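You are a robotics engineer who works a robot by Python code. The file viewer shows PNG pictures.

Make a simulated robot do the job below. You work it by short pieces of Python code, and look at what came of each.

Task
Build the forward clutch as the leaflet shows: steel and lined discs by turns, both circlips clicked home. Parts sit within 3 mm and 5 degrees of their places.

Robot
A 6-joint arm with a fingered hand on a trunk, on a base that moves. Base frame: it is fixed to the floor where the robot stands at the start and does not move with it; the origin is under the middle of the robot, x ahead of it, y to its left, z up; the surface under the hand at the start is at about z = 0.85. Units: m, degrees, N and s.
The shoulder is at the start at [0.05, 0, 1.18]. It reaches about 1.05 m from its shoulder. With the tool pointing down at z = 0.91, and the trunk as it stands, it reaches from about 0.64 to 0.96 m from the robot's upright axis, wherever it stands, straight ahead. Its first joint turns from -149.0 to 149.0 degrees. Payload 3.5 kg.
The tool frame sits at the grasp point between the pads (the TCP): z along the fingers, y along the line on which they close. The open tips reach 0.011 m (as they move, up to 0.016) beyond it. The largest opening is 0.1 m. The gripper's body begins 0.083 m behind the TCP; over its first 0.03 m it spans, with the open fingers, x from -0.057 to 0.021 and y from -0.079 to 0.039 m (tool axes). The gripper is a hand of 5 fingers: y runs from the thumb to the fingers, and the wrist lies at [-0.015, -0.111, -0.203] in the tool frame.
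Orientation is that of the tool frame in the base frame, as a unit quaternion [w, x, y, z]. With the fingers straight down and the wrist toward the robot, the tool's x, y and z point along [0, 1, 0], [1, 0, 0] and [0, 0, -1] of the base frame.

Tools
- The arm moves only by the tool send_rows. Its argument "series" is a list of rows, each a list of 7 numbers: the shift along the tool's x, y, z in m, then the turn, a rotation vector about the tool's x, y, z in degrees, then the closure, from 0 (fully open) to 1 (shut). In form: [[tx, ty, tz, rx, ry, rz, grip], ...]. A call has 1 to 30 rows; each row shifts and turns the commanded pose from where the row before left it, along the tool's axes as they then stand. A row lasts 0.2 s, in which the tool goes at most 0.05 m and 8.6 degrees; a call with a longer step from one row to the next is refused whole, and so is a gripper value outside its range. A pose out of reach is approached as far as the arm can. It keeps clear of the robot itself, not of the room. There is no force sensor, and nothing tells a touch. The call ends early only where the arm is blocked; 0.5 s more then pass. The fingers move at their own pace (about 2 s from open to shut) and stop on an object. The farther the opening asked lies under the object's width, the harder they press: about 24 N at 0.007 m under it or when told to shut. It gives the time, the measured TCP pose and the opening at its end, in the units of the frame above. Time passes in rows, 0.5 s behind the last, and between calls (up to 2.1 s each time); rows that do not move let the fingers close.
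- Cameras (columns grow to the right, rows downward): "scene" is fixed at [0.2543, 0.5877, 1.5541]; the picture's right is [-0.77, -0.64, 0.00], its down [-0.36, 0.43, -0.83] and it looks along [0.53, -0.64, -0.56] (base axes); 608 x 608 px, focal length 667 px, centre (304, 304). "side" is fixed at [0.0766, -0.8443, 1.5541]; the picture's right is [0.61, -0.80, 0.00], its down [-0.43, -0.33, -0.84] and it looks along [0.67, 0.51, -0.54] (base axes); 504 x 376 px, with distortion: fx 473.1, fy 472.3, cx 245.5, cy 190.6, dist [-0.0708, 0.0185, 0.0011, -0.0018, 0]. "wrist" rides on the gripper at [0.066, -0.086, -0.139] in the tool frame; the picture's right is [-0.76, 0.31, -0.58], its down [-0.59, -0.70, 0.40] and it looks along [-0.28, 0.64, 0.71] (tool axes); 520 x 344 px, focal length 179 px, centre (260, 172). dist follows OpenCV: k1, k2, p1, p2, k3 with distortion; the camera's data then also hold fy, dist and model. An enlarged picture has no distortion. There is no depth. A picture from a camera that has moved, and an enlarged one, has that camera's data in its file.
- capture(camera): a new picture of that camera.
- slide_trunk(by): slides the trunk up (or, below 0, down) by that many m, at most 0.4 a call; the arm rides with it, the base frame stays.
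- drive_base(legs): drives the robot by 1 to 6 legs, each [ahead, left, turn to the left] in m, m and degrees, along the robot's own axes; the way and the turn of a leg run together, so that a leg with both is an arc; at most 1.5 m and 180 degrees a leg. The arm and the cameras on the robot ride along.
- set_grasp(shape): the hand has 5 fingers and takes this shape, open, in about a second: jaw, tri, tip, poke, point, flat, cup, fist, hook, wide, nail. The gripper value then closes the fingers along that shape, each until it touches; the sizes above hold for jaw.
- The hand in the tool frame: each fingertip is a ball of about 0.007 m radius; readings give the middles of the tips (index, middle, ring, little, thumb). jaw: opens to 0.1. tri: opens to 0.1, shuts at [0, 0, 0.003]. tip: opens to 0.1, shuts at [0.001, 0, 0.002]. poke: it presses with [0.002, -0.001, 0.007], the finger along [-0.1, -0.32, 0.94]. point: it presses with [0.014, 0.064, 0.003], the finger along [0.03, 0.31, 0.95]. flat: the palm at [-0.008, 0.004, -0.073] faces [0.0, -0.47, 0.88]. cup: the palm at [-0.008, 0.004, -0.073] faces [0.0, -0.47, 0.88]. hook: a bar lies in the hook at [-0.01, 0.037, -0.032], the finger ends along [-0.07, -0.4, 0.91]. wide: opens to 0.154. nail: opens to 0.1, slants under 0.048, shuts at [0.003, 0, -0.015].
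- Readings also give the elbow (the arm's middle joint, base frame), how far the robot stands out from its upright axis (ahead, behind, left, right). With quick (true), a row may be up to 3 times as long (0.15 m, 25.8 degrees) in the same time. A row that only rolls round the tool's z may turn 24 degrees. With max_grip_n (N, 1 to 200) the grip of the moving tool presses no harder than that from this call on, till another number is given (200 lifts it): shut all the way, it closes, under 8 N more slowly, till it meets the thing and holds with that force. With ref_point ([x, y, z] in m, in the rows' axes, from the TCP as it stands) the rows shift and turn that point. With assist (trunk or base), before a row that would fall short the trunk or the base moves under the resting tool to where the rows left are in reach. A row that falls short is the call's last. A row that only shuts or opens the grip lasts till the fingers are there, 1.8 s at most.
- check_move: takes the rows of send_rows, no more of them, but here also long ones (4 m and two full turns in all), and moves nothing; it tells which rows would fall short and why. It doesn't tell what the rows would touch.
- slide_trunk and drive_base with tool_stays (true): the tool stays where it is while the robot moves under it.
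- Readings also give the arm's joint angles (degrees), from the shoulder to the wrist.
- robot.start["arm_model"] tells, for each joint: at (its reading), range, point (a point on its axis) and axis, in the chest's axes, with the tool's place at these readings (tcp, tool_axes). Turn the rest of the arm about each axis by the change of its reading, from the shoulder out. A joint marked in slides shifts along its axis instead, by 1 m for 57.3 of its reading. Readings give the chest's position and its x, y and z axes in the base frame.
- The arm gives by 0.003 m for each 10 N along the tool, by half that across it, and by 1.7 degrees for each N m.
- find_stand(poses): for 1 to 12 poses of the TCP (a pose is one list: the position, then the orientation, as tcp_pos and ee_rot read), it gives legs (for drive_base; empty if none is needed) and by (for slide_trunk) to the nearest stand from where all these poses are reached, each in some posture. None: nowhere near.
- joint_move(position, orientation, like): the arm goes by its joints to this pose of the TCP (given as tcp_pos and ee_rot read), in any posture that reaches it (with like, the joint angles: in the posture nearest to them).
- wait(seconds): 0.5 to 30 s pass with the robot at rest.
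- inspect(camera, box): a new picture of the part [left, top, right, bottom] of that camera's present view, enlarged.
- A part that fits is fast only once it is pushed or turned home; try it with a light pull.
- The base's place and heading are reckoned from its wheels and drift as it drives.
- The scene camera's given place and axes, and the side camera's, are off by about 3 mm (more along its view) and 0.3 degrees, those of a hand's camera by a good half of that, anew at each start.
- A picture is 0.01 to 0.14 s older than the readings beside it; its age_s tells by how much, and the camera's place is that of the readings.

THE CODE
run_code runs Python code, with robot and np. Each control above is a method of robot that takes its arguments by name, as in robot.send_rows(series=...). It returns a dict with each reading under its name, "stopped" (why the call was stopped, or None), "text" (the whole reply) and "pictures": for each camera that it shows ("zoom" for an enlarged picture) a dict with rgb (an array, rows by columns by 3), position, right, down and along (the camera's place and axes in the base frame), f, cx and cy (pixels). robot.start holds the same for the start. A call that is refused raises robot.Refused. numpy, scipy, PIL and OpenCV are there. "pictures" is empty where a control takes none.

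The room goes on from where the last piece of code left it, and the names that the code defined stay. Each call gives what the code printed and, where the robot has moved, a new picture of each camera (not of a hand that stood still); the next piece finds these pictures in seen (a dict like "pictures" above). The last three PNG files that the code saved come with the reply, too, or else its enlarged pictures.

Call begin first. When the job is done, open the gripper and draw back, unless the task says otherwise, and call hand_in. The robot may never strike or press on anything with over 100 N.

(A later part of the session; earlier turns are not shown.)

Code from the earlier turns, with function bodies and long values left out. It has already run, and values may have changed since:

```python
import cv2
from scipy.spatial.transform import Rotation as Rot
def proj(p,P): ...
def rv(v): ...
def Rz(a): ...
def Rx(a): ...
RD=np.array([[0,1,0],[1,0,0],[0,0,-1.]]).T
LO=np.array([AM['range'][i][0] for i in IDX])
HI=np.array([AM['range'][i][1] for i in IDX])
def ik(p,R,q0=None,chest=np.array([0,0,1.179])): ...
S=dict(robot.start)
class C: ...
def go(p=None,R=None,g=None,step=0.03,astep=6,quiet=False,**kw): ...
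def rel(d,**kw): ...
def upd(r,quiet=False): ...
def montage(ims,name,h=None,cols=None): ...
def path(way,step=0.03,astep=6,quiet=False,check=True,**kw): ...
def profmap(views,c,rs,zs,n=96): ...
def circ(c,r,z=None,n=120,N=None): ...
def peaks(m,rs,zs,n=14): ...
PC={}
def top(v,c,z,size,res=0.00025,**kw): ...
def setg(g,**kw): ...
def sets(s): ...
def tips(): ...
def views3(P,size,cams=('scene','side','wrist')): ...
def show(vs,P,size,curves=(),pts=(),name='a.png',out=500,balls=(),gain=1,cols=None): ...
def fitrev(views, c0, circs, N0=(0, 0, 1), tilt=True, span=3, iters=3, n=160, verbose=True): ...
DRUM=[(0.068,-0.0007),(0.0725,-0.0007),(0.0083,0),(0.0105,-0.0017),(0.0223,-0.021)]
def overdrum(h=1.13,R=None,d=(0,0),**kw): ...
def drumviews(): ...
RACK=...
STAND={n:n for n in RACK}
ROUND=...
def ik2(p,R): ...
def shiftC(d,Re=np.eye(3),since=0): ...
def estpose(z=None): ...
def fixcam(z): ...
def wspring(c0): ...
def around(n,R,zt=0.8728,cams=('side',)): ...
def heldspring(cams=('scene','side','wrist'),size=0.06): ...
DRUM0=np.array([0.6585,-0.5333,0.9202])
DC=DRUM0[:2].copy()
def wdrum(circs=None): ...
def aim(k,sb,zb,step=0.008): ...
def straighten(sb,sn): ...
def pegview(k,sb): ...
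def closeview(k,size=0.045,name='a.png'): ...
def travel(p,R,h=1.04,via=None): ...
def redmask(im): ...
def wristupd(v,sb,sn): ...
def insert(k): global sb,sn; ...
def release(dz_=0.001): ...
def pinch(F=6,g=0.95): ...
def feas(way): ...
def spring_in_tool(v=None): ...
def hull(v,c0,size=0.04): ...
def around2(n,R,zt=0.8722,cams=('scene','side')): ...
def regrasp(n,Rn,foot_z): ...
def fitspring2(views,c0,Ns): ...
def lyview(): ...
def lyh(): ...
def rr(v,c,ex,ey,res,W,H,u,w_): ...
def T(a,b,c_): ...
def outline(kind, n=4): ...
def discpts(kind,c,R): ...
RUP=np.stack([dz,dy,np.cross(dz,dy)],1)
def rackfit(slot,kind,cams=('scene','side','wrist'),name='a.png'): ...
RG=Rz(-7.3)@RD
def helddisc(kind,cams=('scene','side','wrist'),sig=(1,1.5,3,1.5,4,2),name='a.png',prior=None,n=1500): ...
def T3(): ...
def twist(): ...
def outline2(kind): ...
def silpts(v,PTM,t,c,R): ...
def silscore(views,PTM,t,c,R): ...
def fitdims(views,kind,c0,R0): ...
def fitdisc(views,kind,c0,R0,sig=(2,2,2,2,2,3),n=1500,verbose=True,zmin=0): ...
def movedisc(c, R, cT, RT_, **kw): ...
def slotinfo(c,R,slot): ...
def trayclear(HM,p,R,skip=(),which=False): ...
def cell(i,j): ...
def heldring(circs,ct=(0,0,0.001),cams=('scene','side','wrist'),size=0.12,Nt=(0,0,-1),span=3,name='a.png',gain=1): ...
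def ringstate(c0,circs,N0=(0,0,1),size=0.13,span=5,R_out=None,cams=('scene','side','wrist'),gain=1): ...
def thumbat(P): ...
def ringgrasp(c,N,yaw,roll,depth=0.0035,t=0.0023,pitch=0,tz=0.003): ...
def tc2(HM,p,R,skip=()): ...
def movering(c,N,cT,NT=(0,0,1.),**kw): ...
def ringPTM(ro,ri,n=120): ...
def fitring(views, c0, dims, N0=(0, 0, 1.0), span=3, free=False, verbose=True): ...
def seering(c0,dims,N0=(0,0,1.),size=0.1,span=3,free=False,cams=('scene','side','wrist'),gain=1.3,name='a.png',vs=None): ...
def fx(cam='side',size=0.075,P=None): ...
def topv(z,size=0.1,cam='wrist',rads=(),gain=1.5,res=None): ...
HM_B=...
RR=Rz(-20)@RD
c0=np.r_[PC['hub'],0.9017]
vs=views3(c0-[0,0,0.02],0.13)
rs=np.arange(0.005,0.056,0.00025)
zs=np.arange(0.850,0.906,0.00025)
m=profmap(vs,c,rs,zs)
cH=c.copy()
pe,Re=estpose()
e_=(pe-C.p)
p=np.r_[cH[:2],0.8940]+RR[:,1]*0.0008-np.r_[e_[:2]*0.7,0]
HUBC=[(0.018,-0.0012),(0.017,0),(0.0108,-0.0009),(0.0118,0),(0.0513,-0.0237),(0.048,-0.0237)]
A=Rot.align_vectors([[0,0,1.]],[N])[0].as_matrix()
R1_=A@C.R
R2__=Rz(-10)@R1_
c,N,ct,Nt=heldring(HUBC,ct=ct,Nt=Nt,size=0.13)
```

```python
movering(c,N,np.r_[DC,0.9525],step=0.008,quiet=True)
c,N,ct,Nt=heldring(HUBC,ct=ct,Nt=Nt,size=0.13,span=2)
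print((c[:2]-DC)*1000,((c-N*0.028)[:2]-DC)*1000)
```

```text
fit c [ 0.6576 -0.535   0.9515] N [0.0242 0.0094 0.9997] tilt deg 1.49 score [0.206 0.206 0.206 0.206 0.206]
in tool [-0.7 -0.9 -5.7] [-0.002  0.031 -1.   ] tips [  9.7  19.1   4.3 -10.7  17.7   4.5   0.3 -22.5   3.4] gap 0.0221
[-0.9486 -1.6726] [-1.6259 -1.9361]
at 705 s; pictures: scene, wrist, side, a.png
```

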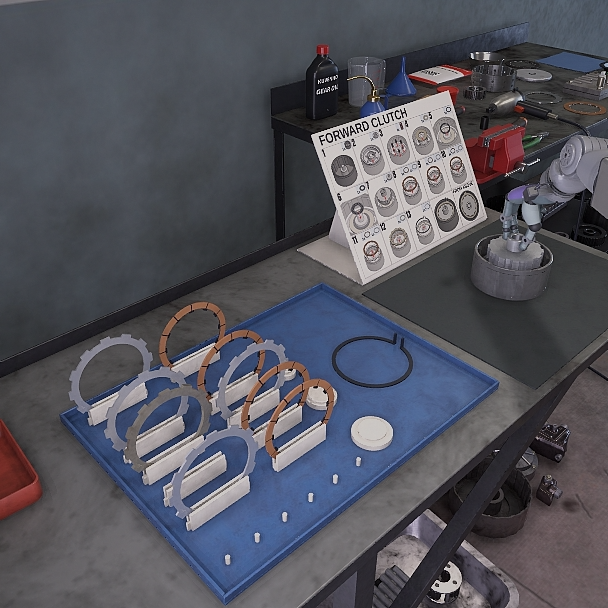

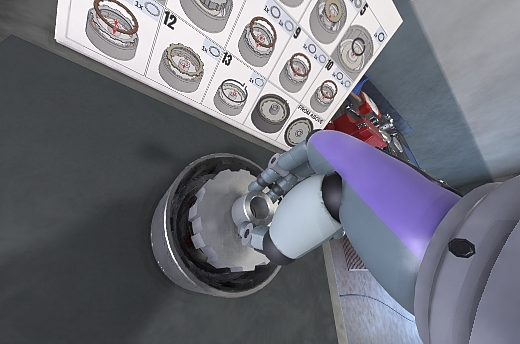

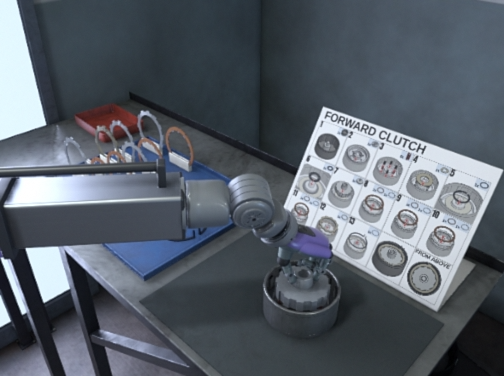

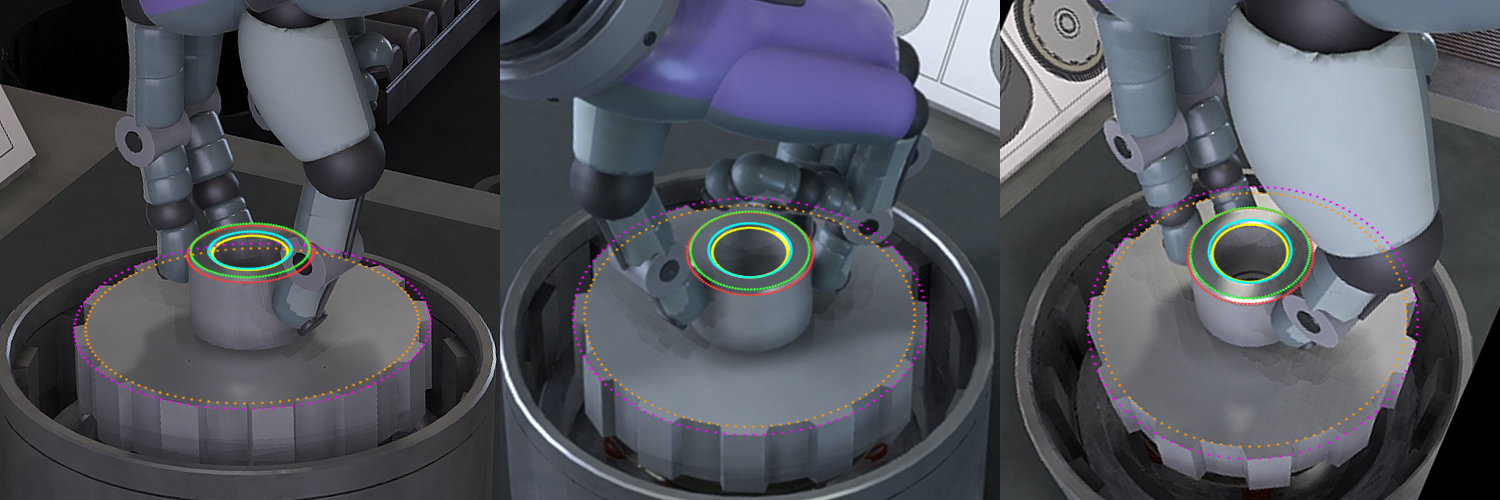

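```python
movering(c,N,np.r_[DC,0.9505],step=0.004,quiet=True)
rel([0,0,-0.008],step=0.002)
c,N,ct,Nt=heldring(HUBC,ct=ct,Nt=Nt,size=0.13,span=3)
print((c[:2]-DC)*1000,((c-N*0.028)[:2]-DC)*1000)
```

```text
t 706.1 p [ 0.6591 -0.5331  0.9376] err mm [ 0.1 -0.9  0.9] rot err [0.29 0.39 0.05] gap 0.0221 q [44.2, 86.6, 0.0, 12.5, 11.7, -49.3, -19.0] 
fit c [ 0.6577 -0.5328  0.9433] N [-0.0057  0.003   1.    ] tilt deg 0.37 score [0.196 0.195 0.195 0.195 0.195]
in tool [-0.9 -0.7 -6.4] [-0.     0.024 -1.   ] tips [  9.7  19.1   4.3 -10.7  17.7   4.5  -0.9 -22.3   3.3] gap 0.0221
[-0.8138  0.4705] [-0.6528  0.387 ]
at 706 s; pictures: scene, wrist, side, a.png
```

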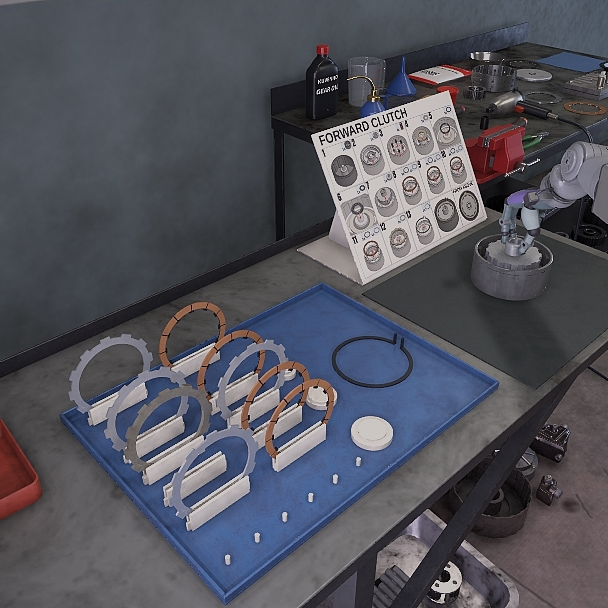

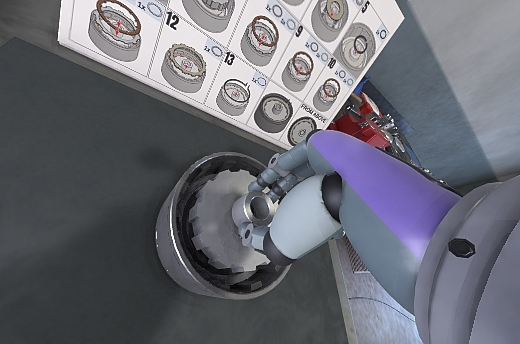

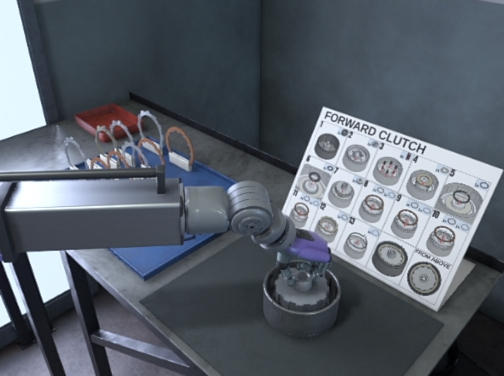

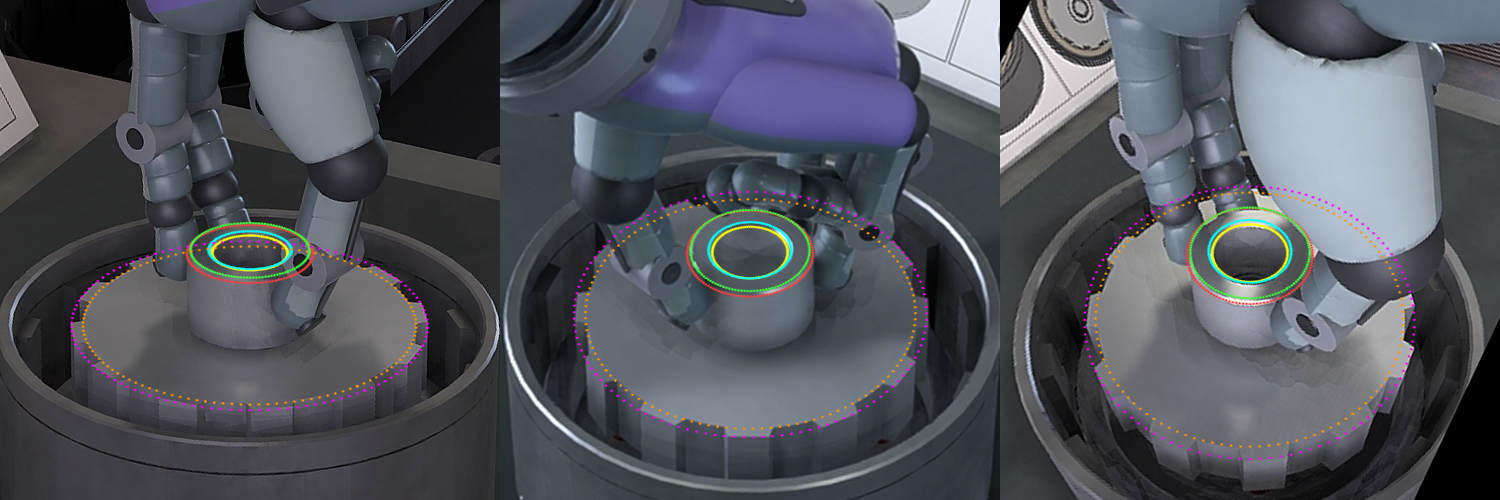

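```python
rel([0.0005,-0.0003,-0.007],step=0.002,quiet=True)
rel([0,0,-0.007],step=0.002)
c,N,ct,Nt=heldring(HUBC,ct=ct,Nt=Nt,size=0.13,span=3)
print((c[:2]-DC)*1000)
```

```text
t 708.2 p [ 0.6602 -0.5328  0.9252] err mm [ 0.7 -0.3  2.5] rot err [0.25 0.23 0.05] gap 0.0224 q [44.2, 85.6, 0.0, 12.6, 11.9, -48.2, -19.2] 
fit c [ 0.6583 -0.5336  0.9309] N [-0.0088  0.0046  1.    ] tilt deg 0.57 score [0.209 0.209 0.209 0.209 0.209]
in tool [-1.4 -1.1 -6.7] [-0.     0.022 -1.   ] tips [  8.8  18.    3.8 -10.7  17.7   4.5  -2.5 -23.1   3.3] gap 0.0224
[-0.1534 -0.3341]
at 708 s; pictures: scene, wrist, side, a.png
```

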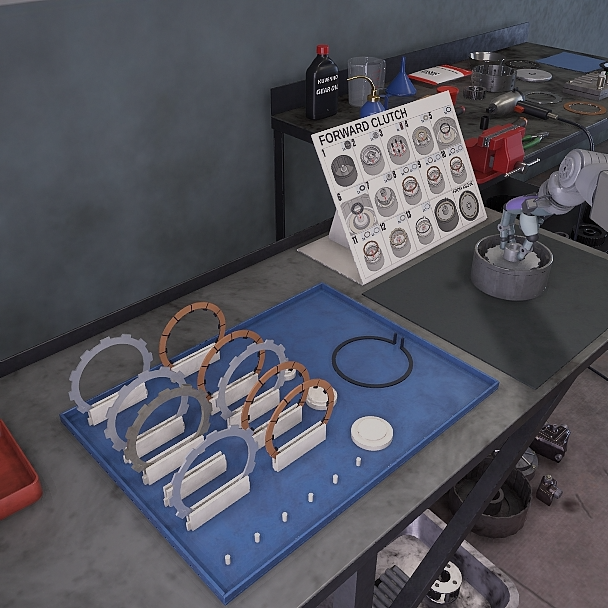

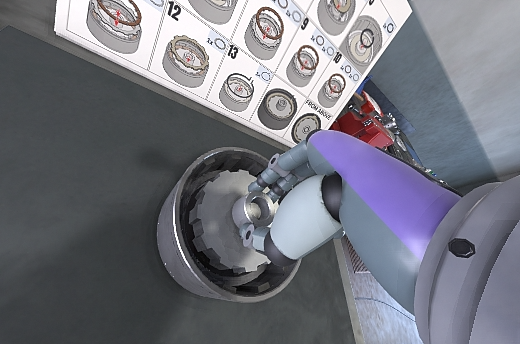

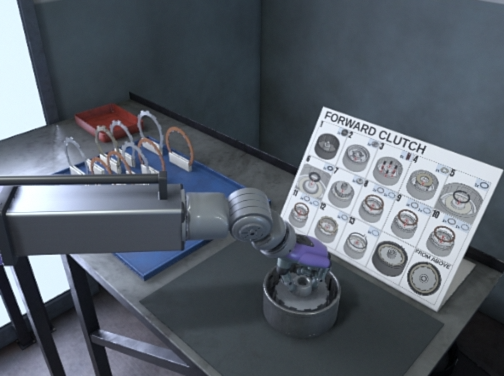

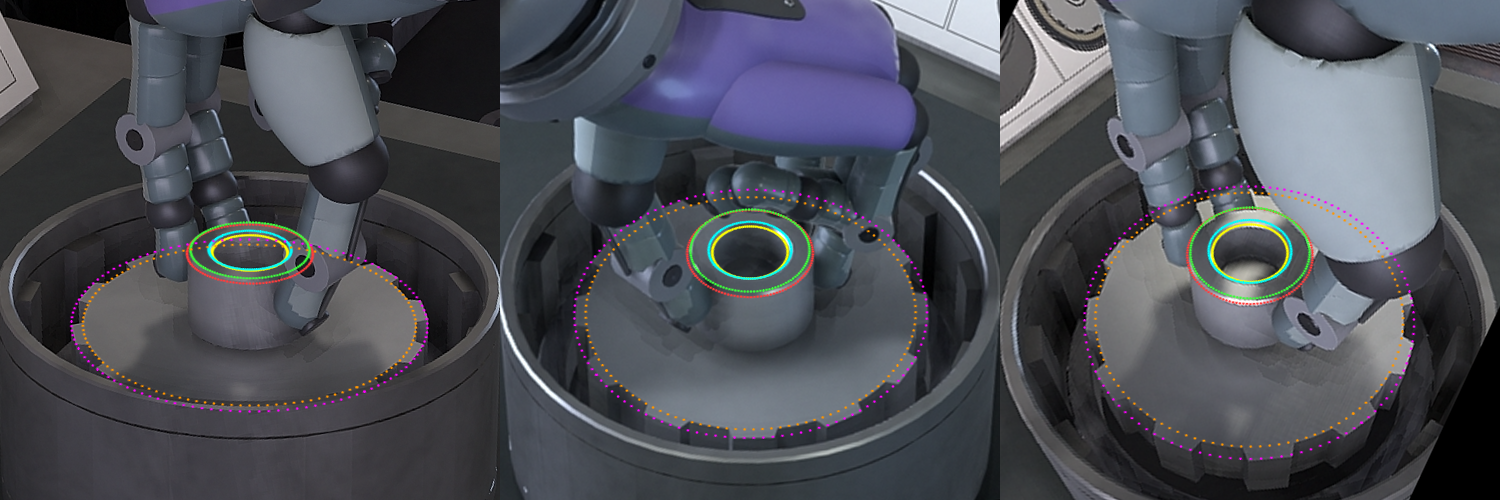

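```python
setg(0.5);setg(0.5)
rel([0,0,0.04],step=0.01,quiet=True)
ROUND.pop('hub')
overdrum()
DVS=drumviews()
c,N=fitrev(DVS,np.r_[DC,0.931],HUBC,span=2)
fitrev(DVS,DRUM0,[(0.073,-0.001),(0.072,0),(0.0685,0),(0.0675,-0.001)],tilt=False,span=1.5);print(DRUM)
montage([top(DVS[2],DC,0.911,0.15,res=0.0002,rads=(0.063,0.0675),gain=1.6),top(DVS[2],DC,0.9072,0.15,res=0.0002,rads=(0.048,0.0515),gain=1.6)],'a.png')
```

```text
t 713.9 p [ 0.6474 -0.6173  0.9762] err mm [ 0.8 -2.1  0.7] rot err [ 0.28  0.05 -0.11] gap 0.0508 q [47.1, 91.5, 0.0, 18.3, 1.0, -68.8, -2.3] 
locate n 8 res 0.21 tool-cmd mm [ 0.32 -2.21 -0.41] deg [0.37 0.07 0.18]
fit c [ 0.6586 -0.5344  0.9307] N [0.006  0.0015 1.    ] tilt deg 0.35 score [0.241 0.241 0.241 0.241 0.241]
fit c [ 0.6587 -0.5337  0.9202] N [0. 0. 1.] tilt deg 0.0 score [0.265 0.265 0.265 0.265 0.265]
[(0.068, -0.0007), (0.0725, -0.0007), (0.0083, 0), (0.0105, -0.0017), (0.0223, -0.021)]
at 714 s; pictures: scene, wrist, side, a.png
```

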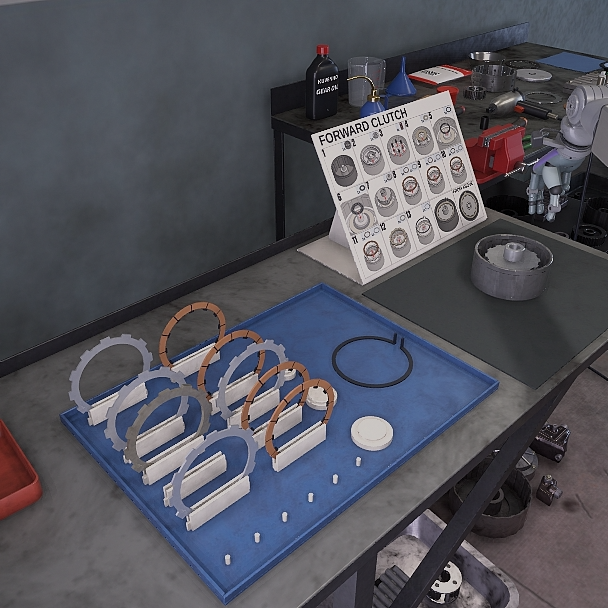

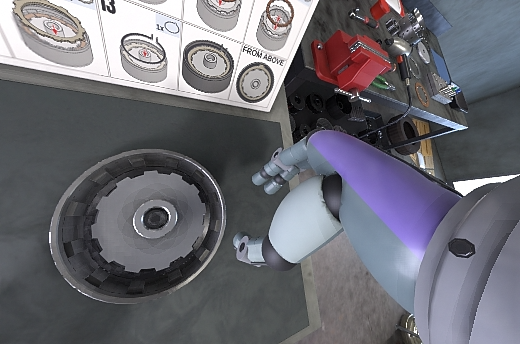

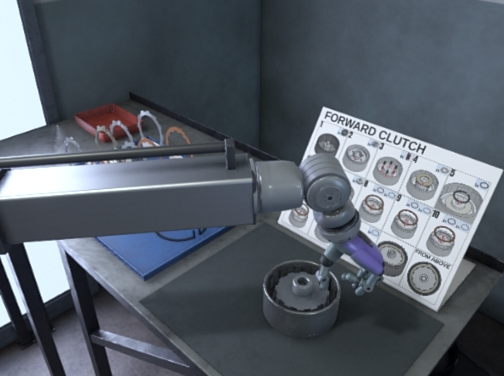

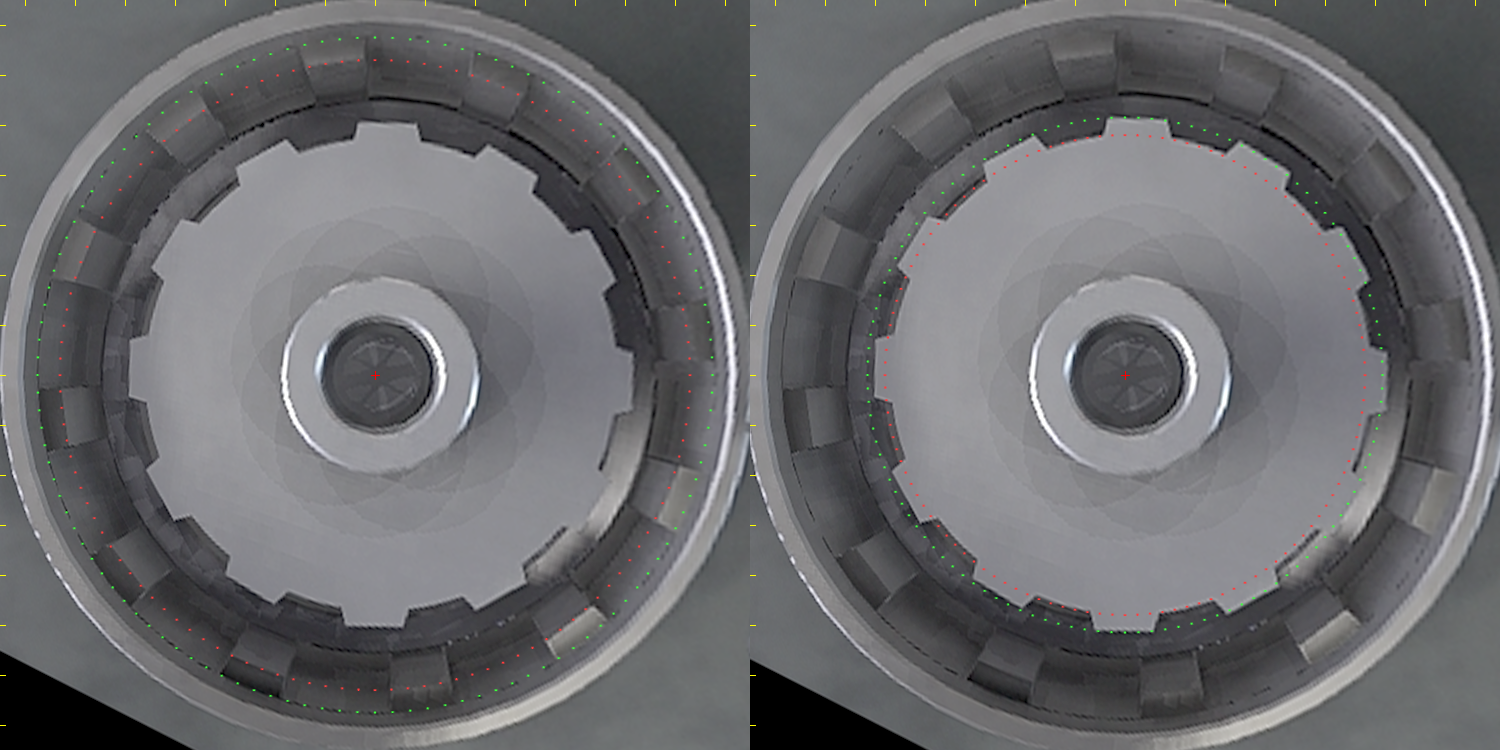

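```python
def polar(v,c,z,r0,r1,res=0.0002,n=1440):
    th=np.arange(n)*2*np.pi/n;rs=np.arange(r0,r1,res)
    P=np.stack([c[0]+rs[:,None]*np.cos(th),c[1]+rs[:,None]*np.sin(th),z+0*rs[:,None]*th],-1)
    uv=(proj(v,P.reshape(-1,3)).reshape(len(rs),n,2)-.5).astype(np.float32)
    return cv2.remap(v['rgb'],uv[...,0],uv[...,1],cv2.INTER_LINEAR)
def phase12(v,c,z,r0,r1):
    g=np.log(polar(v,c,z,r0,r1).astype(float).mean((0,2))+10);th=np.arange(len(g))*2*np.pi/len(g)
    F=(g*np.exp(12j*th)).sum()/len(g);return np.degrees(np.angle(F))/12,abs(F)
cD=np.array([0.6587,-0.5337])
print('hub',phase12(DVS[2],c,0.907,0.049,0.0508))
def edgefold(v,c,z,r0,r1):
    g=cv2.GaussianBlur(np.log(polar(v,c,z,r0,r1).astype(np.float32).mean(2)+10),(0,0),1.0);e=np.abs(np.gradient(g.mean(0)));return np.minimum(e,0.03).reshape(12,-1).mean(0)
e=edgefold(DVS[2],cD,0.911,0.060,0.066);I=np.argsort(-e)[:8];print('spline edges',np.sort(I/4),np.round(e[I],4))
print(LO,HI)
for psi in (22.5,52.5,82.5,112.5,142.5,172.5,-157.5,-127.5,-97.5,-67.5):
    n=np.array([np.cos(np.radians(psi)),np.sin(np.radians(psi))]);R=Rz(psi)@RD@Rx(78);p=np.r_[DC+n*0.084,0.922]
    sol=[]
    az=39
    for q4 in (-120,-60,0,60,120):
        for q6 in (-150,-60,60,150):
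            q,e_=ik(p,R,[az,85,0,10,q4,-60,q6])
            if e_<0.01 and not any(np.abs(q-s_).max()<3 for s_ in sol): sol.append(q)
    print(psi,[np.round(s_).astype(int).tolist() for s_ in sol])
```

```text
hub (np.float64(-1.5801100498994742), np.float64(0.27554495998870665))
spline edges [ 2.    2.25  2.5   2.75 12.75 13.   13.25 13.5 ] [0.0283 0.0269 0.0258 0.0256 0.025  0.0236 0.0225 0.0223]
[-147.   38.    0. -164. -115. -172.] [147. 138.  19. 164. 115. 172.]
22.5 []
52.5 []
82.5 [[23, 81, 0, 14, -41, -74, -96], [23, 81, 0, 14, 139, 74, 84]]
112.5 [[29, 80, 0, 7, -32, -50, -127], [29, 80, 0, 7, 148, 50, 53]]
142.5 []
172.5 [[54, 80, 0, 7, -144, 55, -61], [54, 80, 0, 7, 36, -55, 119]]
-157.5 [[60, 82, 0, 14, -139, 78, -90], [60, 82, 0, 14, 42, -78, 90]]
-127.5 []
-97.5 []
-67.5 []
at 714 s; pictures: none, as the robot has not moved
```

```python
DC=np.array([0.6586,-0.5336]);DRUM0=np.r_[DC,0.9202]
GAP0=22.7
PSI=-187.3
def nvec(a): return np.array([np.cos(np.radians(a)),np.sin(np.radians(a)),0])
def RP2(psi,phi): return Rz(psi)@RD@Rx(phi)
SW=[((0.72,0.0,1.10),-30,0),((0.70,-0.2,1.09),-70,0),((0.66,-0.36,1.07),-110,10),((0.62,-0.45,1.05),-145,35),((0.59,-0.5,1.03),-172,58),((0.575,-0.523,1.0),PSI,74)]
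q=[-20,95,0,8,0,-60,0]
prev=((0.70,0.2,1.12),-7.3,0)
for w in SW:
    for t in (0.5,1):
        p=np.array(prev[0])*(1-t)+np.array(w[0])*t;ps=prev[1]*(1-t)+w[1]*t;ph=prev[2]*(1-t)+w[2]*t
        q,e_=ik(p,RP2(ps,ph),q);print(np.round(p,3),ps,ph,np.round(q).astype(int),round(e_,2),'far edge',np.round(p+RP2(ps,ph+8)[:,2]*0.128,3))
    prev=w
print(STAND,RACK)
go([C.p[0],C.p[1],1.04],quiet=True)
sets('tip');setg(0.72,max_grip_n=200)
travel(np.r_[RACK['S1'],1.03],RG,h=1.05)
cd,Rd_=rackfit('S1','S')
```

```text
[0.71 0.1  1.11] -18.65 0.0 [-12 103   0   6 -19 -71  32] 0.0 far edge [0.693 0.106 0.983]
[0.72 0.   1.1 ] -30.0 0 [ -4 102   0   6 -21 -72  35] 0.0 far edge [0.705 0.009 0.973]
[ 0.71  -0.1    1.095] -50.0 0.0 [  2 102   0   6 -27 -76  48] 0.0 far edge [ 0.699 -0.086  0.968]
[ 0.7  -0.2   1.09] -70 0 [ 10 101   0   8 -32 -82  60] 0.0 far edge [ 0.694 -0.183  0.963]
[ 0.68 -0.28  1.08] -90.0 5.0 [ 17 100   0  10 -30 -90  70] 0.0 far edge [ 0.68  -0.251  0.955]
[ 0.66 -0.36  1.07] -110 10 [ 25  99   0  12 -27 -96  82] 0.0 far edge [ 0.674 -0.323  0.948]
[ 0.64  -0.405  1.06 ] -127.5 22.5 [  32   99    0   13  -15 -100   93] 0.0 far edge [ 0.68  -0.353  0.95 ]
[ 0.62 -0.45  1.05] -145 35 [ 40  98   0  13  -2 -99 105] 0.0 far edge [ 0.692 -0.4    0.956]
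[ 0.605 -0.475  1.04 ] -158.5 46.5 [ 45  97   0  12   9 -93 114] 0.0 far edge [ 0.702 -0.437  0.966]
[ 0.59 -0.5   1.03] -172 58 [ 50  95   0  10  18 -83 122] 0.0 far edge [ 0.706 -0.484  0.978]
[ 0.582 -0.512  1.015] -179.65 66.0 [ 52  92   0   9  23 -74 125] 0.0 far edge [ 0.706 -0.511  0.98 ]
[ 0.575 -0.523  1.   ] -187.3 74 [ 53  88   0   7  29 -64 127] 0.0 far edge [ 0.701 -0.539  0.982]
{'S1': 'S1', 'S2': None, 'PP': 'PP', 'S3': 'S3', 'S4': 'S4', 'L1': 'L1', 'L2': 'L2', 'CC': 'S2', 'L3': 'L3', 'L4': 'L4'} {'S1': array([0.6965, 0.2194]), 'S2': array([0.7461, 0.213 ]), 'PP': array([0.7957, 0.2067]), 'S3': array([0.8453, 0.2003]), 'S4': array([0.9445, 0.1876]), 'L1': array([0.6787, 0.0805]), 'L2': array([0.7283, 0.0742]), 'CC': array([0.7779, 0.0678]), 'L3': array([0.8275, 0.0615]), 'L4': array([0.9267, 0.0487])}
disc c [0.6973 0.2196 0.9221] N [-0.9919  0.1269  0.0009] x [ 1.1  0.3 -0.8  0.   0.1  0. ] score [0.223 0.223 0.223 0.223]
top [0.6974 0.2196 0.9791] phase 0.011391003882606
at 726 s; pictures: scene, wrist, side, a.png
```

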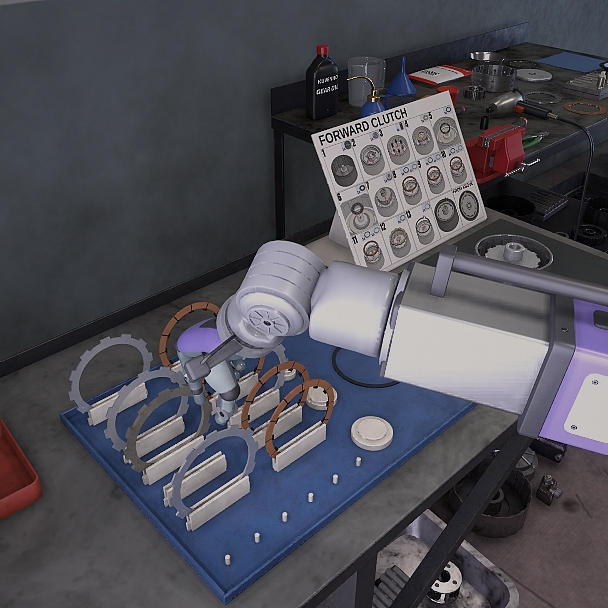

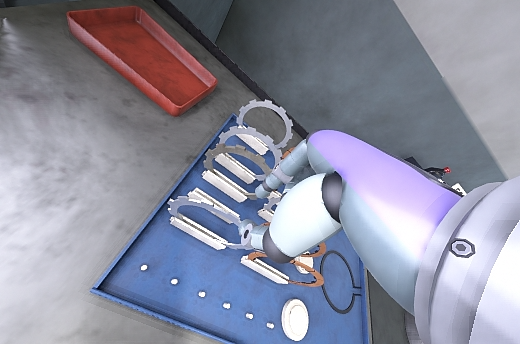

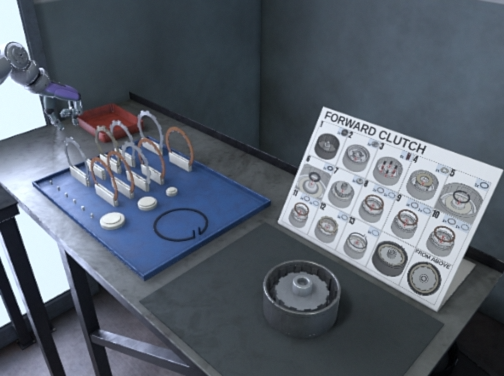

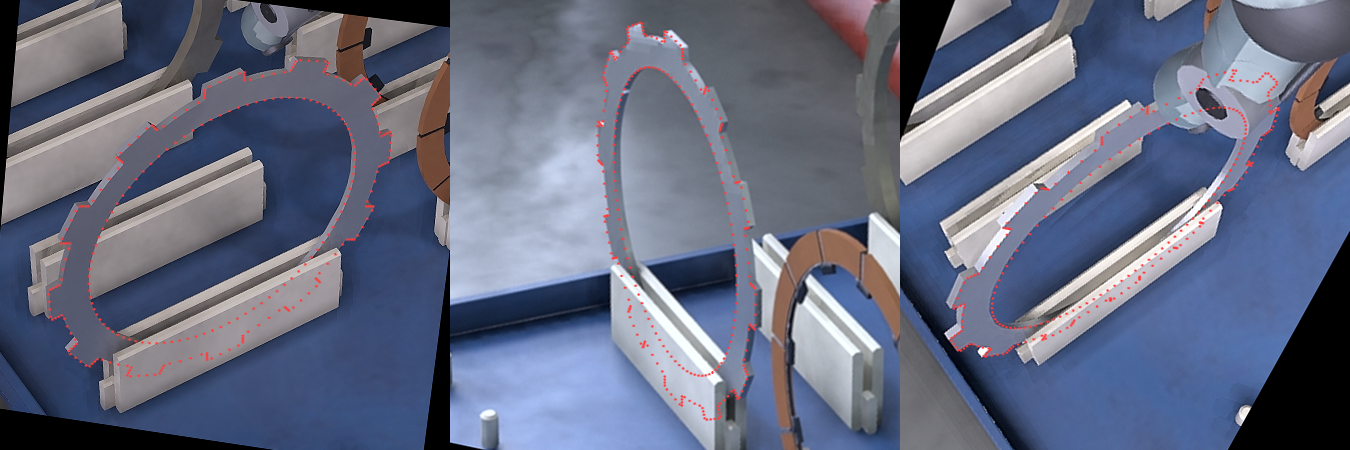

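```python
def godown(p,R,hover=0.02):
    go(p+[0,0,hover],R,step=0.015,quiet=True)
    pe,Re=estpose();e_=pe-C.p
    go(p-e_*0.7,R,step=0.006,quiet=True)
    print('at',np.round((estpose()[0]-p)*1000,1))
RPIN=0.059
topP=cd+Rd_[:,0]*RPIN
godown(topP+[0,0,0.003]-RG[:,0]*0.0005,RG)
for i in range(2): print(setg(1.0,max_grip_n=200)[[0,4]].ravel()*1000,S['finger_gap'],S['t'])
rel([0,0,0.04],step=0.008)
PRI=(np.array([0.0005,0,0.003+RPIN]),RG.T@RUP)
c,R,ct,Rd,vs=helddisc('S',prior=PRI)
```

```text
at [-0.3 -0.7 -0.1]
[  1.5  14.    2.5   0.  -11.9   3.3] 0.0129 733.1
[  1.2  13.5   2.9  -0.2 -11.9   3.5] 0.0177 733.9
t 735.5 p [0.6964 0.2201 1.025 ] err mm [-0.8  0.2  2. ] rot err [0.17 0.15 0.17] gap 0.0168 q [-22.1, 94.9, 0.0, 5.7, -19.1, -62.9, 33.1] 
disc c [0.6878 0.2227 0.9612] N [-0.9917  0.1102 -0.0662] x [-1.   1.3  9.4  0.8 -4.1  2.5] score [0.133 0.13  0.13  0.13 ]
in tool [ 1.8325 -9.3645 62.958 ] rot [-3.8836 -2.4262 -0.7705] [  0.1  16.5   4.   -9.4 -11.2 -31.5  -0.2 -14.3   2.9]
at 736 s; pictures: scene, wrist, side, a.png
```

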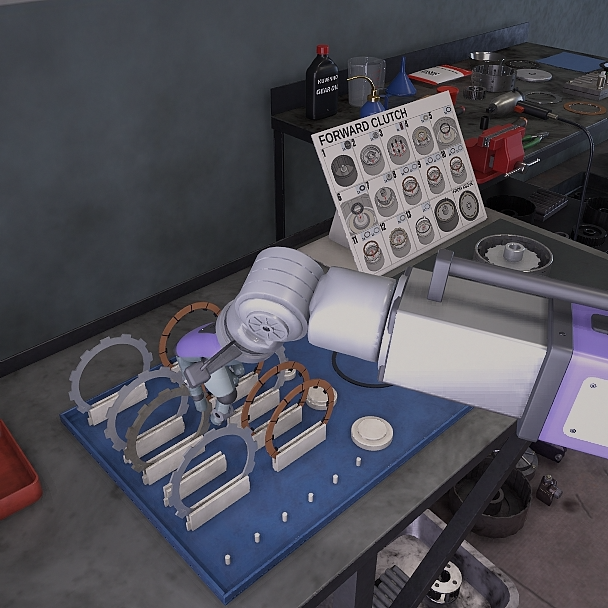

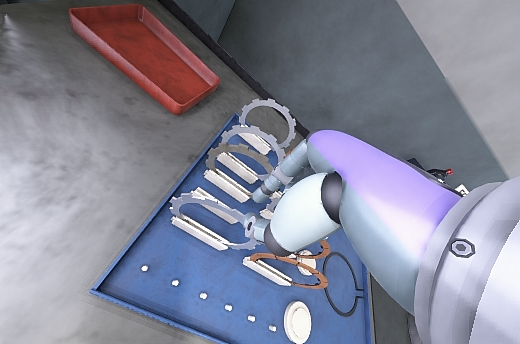

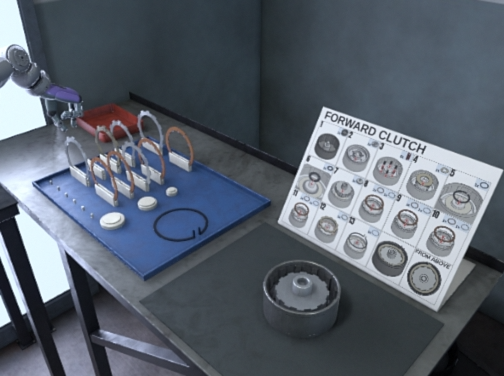

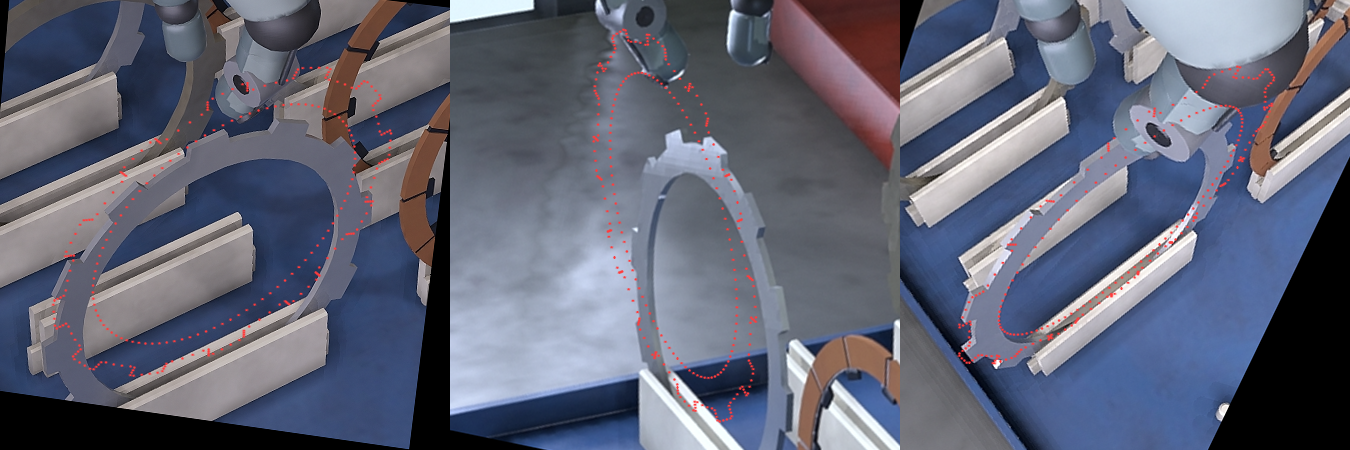

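```python
for g in (0.7,0.85,0.92,0.96,1.0,1.0):
    r_=robot.send_rows(series=[[0,0,0,0,0,0,g]],max_grip_n=200);C.g=g;upd(r_,True)
    print(g,np.array(S['fingertips'])[[0,1,4]].ravel()*1000,S['finger_gap'],S['t'])
print(r_['text'])
```

```text
0.7 [  0.5  21.8   5.1  -9.4 -11.2 -31.5   0.3 -22.6   2.3] 0.0261 738.2
0.85 [  1.3  14.4   3.2  -9.4 -11.2 -31.5  -0.1 -16.4   3.4] 0.0151 739.9
0.92 [  2.   10.3   2.7  -8.8 -13.  -33.1   0.7  -8.7   2.1] 0.0075 741.1
0.96 [ -0.2  15.3   3.   -9.4 -12.1 -31.9   0.3  -9.6   3.3] 0.012 742.8
1.0 [  1.1  17.    2.7  -9.2 -11.3 -31.7   0.7  -5.9   4. ] 0.0135 748.2
1.0 [  0.3  17.6   2.5  -9.2 -11.3 -31.7   0.7  -5.9   4. ] 0.0136 748.4
t: 748.4
tcp_pos: [0.6965, 0.22, 1.0249]
ee_rot: [-0.002, 0.75, 0.662, 0.0]
finger_gap: 0.0136
shape: tip
fingertips: [[0.0003, 0.0176, 0.0025], [-0.0092, -0.0113, -0.0317], [-0.0223, -0.0171, -0.0406], [-0.0324, -0.0167, -0.0486], [0.0007, -0.0059, 0.004]]
joint angles: [-22.1, 94.9, 0.0, 5.7, -19.1, -62.9, 33.1]
elbow: [0.4909, 0.1785, 1.2229]
joints allow a turn about the tool's z of: [90.0, -90.0]
trunk travel left (down, up): [-0.675, 0.035]
robot x, y, heading: [-0.001, -0.0005, 0.3]
stands out: [0.738, 0.31, 0.317, 0.31]
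chest position: [-0.0, 0.0019, 1.18]
chest axes: [[1.0, 0.0, -0.0007], [0.0, 1.0, -0.0012], [0.0007, 0.0012, 1.0]]
at 748 s; pictures: scene, wrist, side
```

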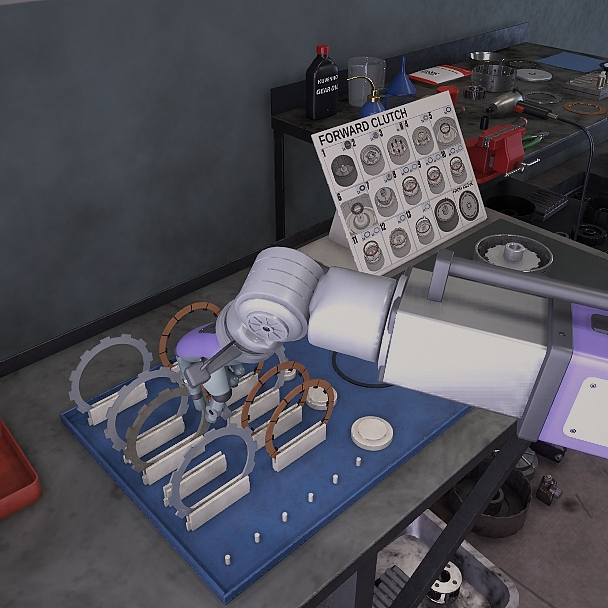

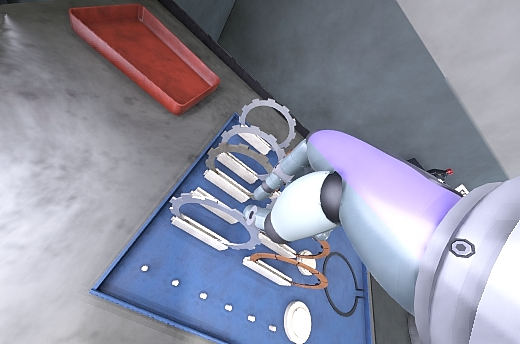

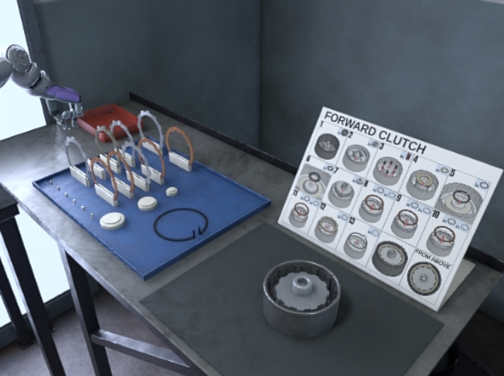

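```python
sets('tri');setg(0.75,max_grip_n=200)
cd,Rd_=rackfit('S1','S')
topP=cd+Rd_[:,0]*RPIN
godown(topP+[0,0,0.0033],RG)
print(setg(1.0,max_grip_n=200)[[0,1,4]].ravel()*1000,S['finger_gap'],S['t'])
rel([0,0,0.04],step=0.008)
PRI=(np.array([0.0,0,0.0033+RPIN]),RG.T@RUP)
c,R,ct,Rd,vs=helddisc('S',prior=PRI,sig=(1,1.5,3,6,4,2))
```

```text
disc c [0.6988 0.2194 0.9222] N [-0.9913  0.1281  0.03  ] x [ 1.2  0.3 -2.3 -0.1  1.8 -0. ] score [0.241 0.241 0.241 0.241]
top [0.7005 0.2191 0.9792] phase -0.04125859363326168
at [ 0.1 -0.4  0.4]
[ 9.6  7.1  2.3 -8.5  6.8  4.   1.  -5.8  1.4] 0.0 757.7
t 759.2 p [0.7018 0.2189 1.0259] err mm [ 0.9 -1.   2.2] rot err [0.01 0.16 0.08] gap 0.0007 q [-21.9, 94.9, 0.0, 5.8, -19.0, -62.8, 33.0] 
disc c [0.6966 0.2188 0.9635] N [-0.9356  0.3422  0.087 ] x [  1.   -0.8   4.7 -13.2   5.5   2.7] score [0.223 0.223 0.222 0.221]
in tool [-0.8392 -4.6801 61.3066] rot [ 5.243  -2.6259 12.652 ] [ 7.1  8.4  2.6 -8.7  4.7  2.9  1.8 -4.6  1.7]
at 759 s; pictures: scene, wrist, side, a.png
```

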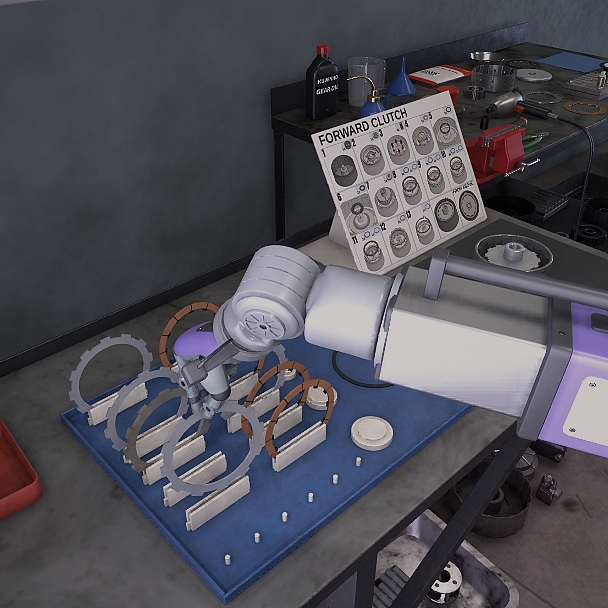

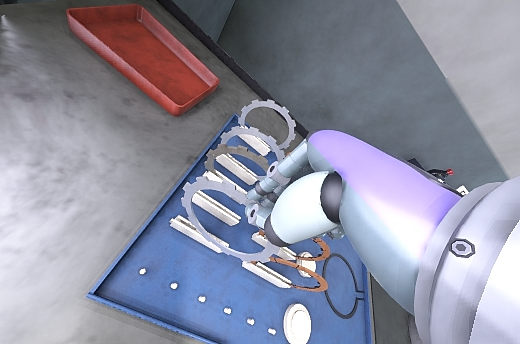

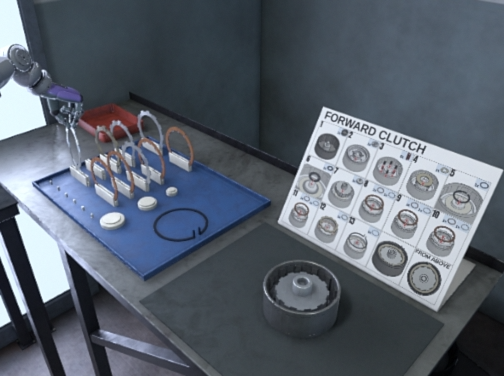

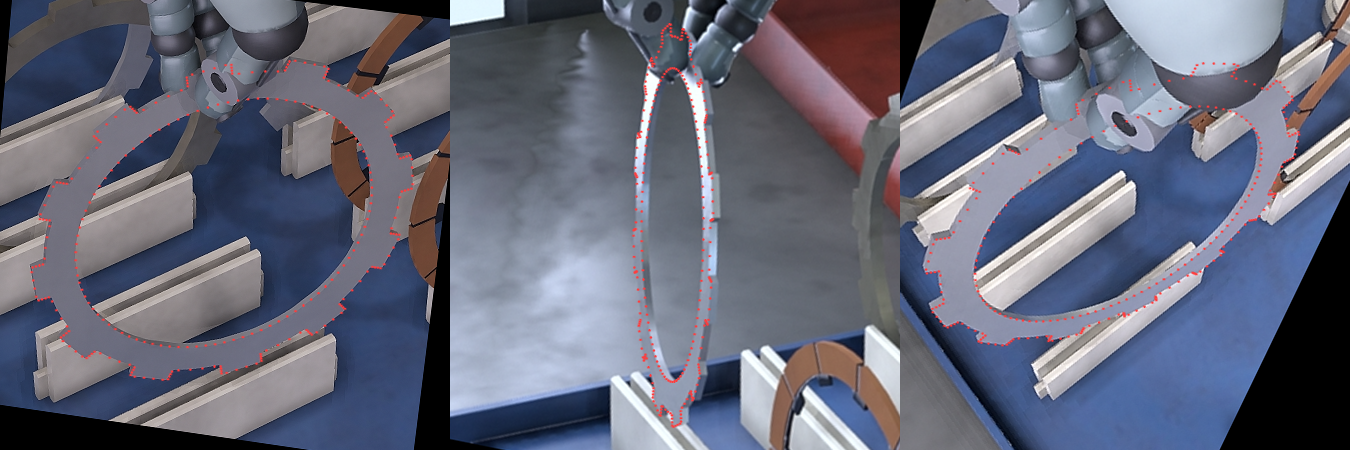

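```python
RD0=RG.T@RUP
def handR(psi,phi,Rd): return RP2(psi,phi)@RD0@Rd.T
def twistonly(Rd):
    r_=Rot.from_matrix(Rd@RD0.T).as_rotvec(degrees=True);return rv([0,0,r_[2]])@RD0
def swing(ws,Rd,prev=None,step=0.03,astep=5):
    way=[]
    for w in ws:
        if prev is not None:
            way.append(((np.array(prev[0])+w[0])/2,handR((prev[1]+w[1])/2,(prev[2]+w[2])/2,Rd),C.g))
        way.append((np.array(w[0]),handR(w[1],w[2],Rd),C.g));prev=w
    return way
Rt_=twistonly(Rd)
q=S['joint angles'][:]
way=swing(SW,Rt_)
for p_,R_,_ in way:
    q,e_=ik(p_,R_,q);print(np.round(q).astype(int),round(e_,2),end=' | ')
go([C.p[0],C.p[1],1.125],step=0.02,quiet=True)
SW[0]=((0.70,-0.02,1.125),-30,0)
path(swing(SW[:4],Rt_),step=0.03,astep=5)
c,R,ct,Rd,vs=helddisc('S',prior=(ct,Rd),sig=(2,3,5,5,6,3))
```

```text
[ -2 102   0   5 -12 -67  20] 0.0 | [  5 102   0   6 -20 -71  34] 0.0 | [ 11 101   0   7 -27 -75  47] 0.0 | [ 18 100   0   9 -27 -82  59] 0.0 | [ 25  99   0  11 -25 -89  71] 0.0 | [ 33  99   0  12 -14 -92  82] 0.0 | [ 40  98   0  12  -3 -91  95] 0.0 | [ 45  97   0  11   6 -86 104] 0.0 | [ 49  94   0   9  14 -76 113] 0.0 | [ 50  91   0   8  19 -67 117] 0.0 | [ 52  88   0   6  23 -56 120] 0.0 | t 769.9 p [ 0.6195 -0.4522  1.0491] err mm [-0.5 -2.2 -0.9] rot err [ 0.13 -0.19 -0.23] gap 0.0031 q [40.0, 98.1, 0.0, 11.8, -3.1, -91.1, 94.6] 
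disc c [ 0.6441 -0.4326  0.9954] N [0.6356 0.5854 0.5033] x [  0.1   0.3 -10.3   6.8 -10.4  -1.3] score [0.23 0.23 0.23 0.23]
in tool [-2.793   5.3938 62.1167] rot [-4.5877 -2.2149  5.9422] [ 7.4  7.   2.1 -8.7  4.7  2.9 -0.9 -6.2  2.8]
at 770 s; pictures: scene, wrist, side, a.png
```

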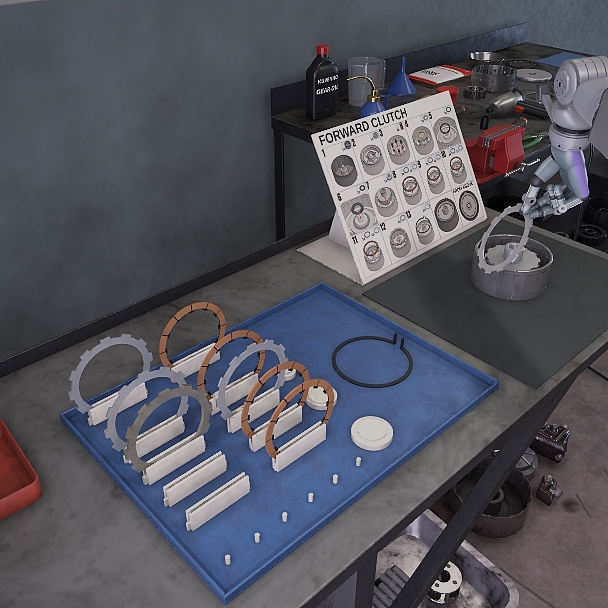

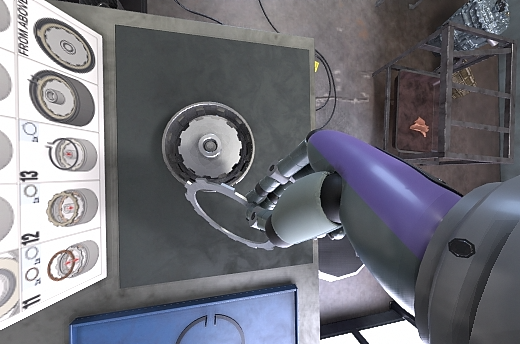

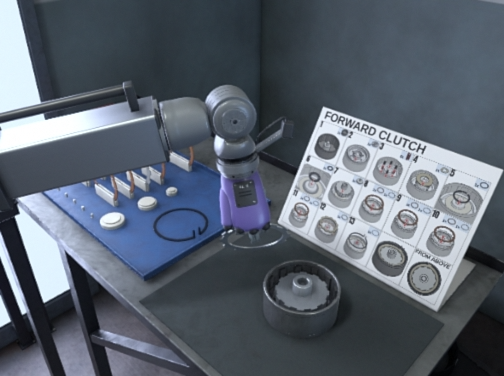

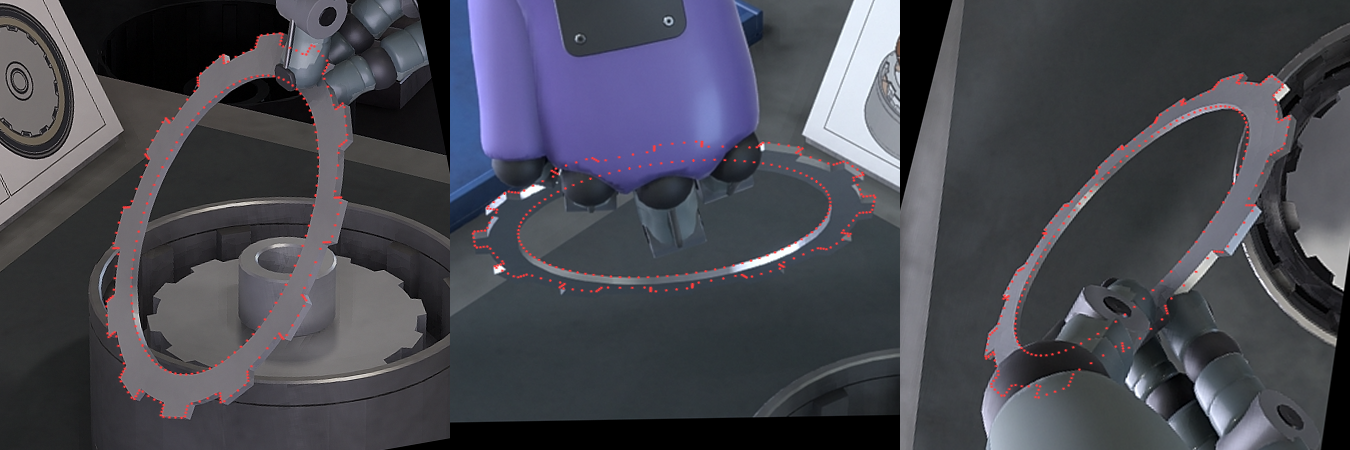

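```python
Rt_=twistonly(Rd)
n=nvec(PSI)
SW[5]=(tuple(np.r_[DC,0.99]+n*0.086),PSI,78)
path(swing(SW[4:],Rt_,prev=SW[3]),step=0.03,astep=5)
rr_=Rot.from_matrix(Rd@RD0.T).as_rotvec(degrees=True)
Rp=rv([rr_[0]-5,rr_[1],rr_[2]])@RD0
c,R,ct,Rd,vs=helddisc('S',prior=(np.array([0,0,0.003])-Rp[:,0]*0.0595,Rp),sig=(2,3,5,5,6,3))
```

```text
t 773.4 p [ 0.5725 -0.5232  0.9891] err mm [-0.8 -0.5 -0.9] rot err [ 0.29  0.26 -0.41] gap 0.0 q [53.5, 86.2, 0.0, 6.4, 30.7, -56.8, 120.5] 
disc c [ 0.6305 -0.5298  0.9664] N [ 0.3805 -0.0695  0.9222] x [-0.1  0.3 -0.6 -1.1 -0.8  1.2] score [0.232 0.231 0.231 0.231]
in tool [-2.5983 10.3556 61.5945] rot [-10.3076  -3.3074   7.0598] [ 8.6  6.6  2.3 -8.7  4.7  2.9  0.4 -5.9  1.9]
at 773 s; pictures: scene, wrist, side, a.png
```

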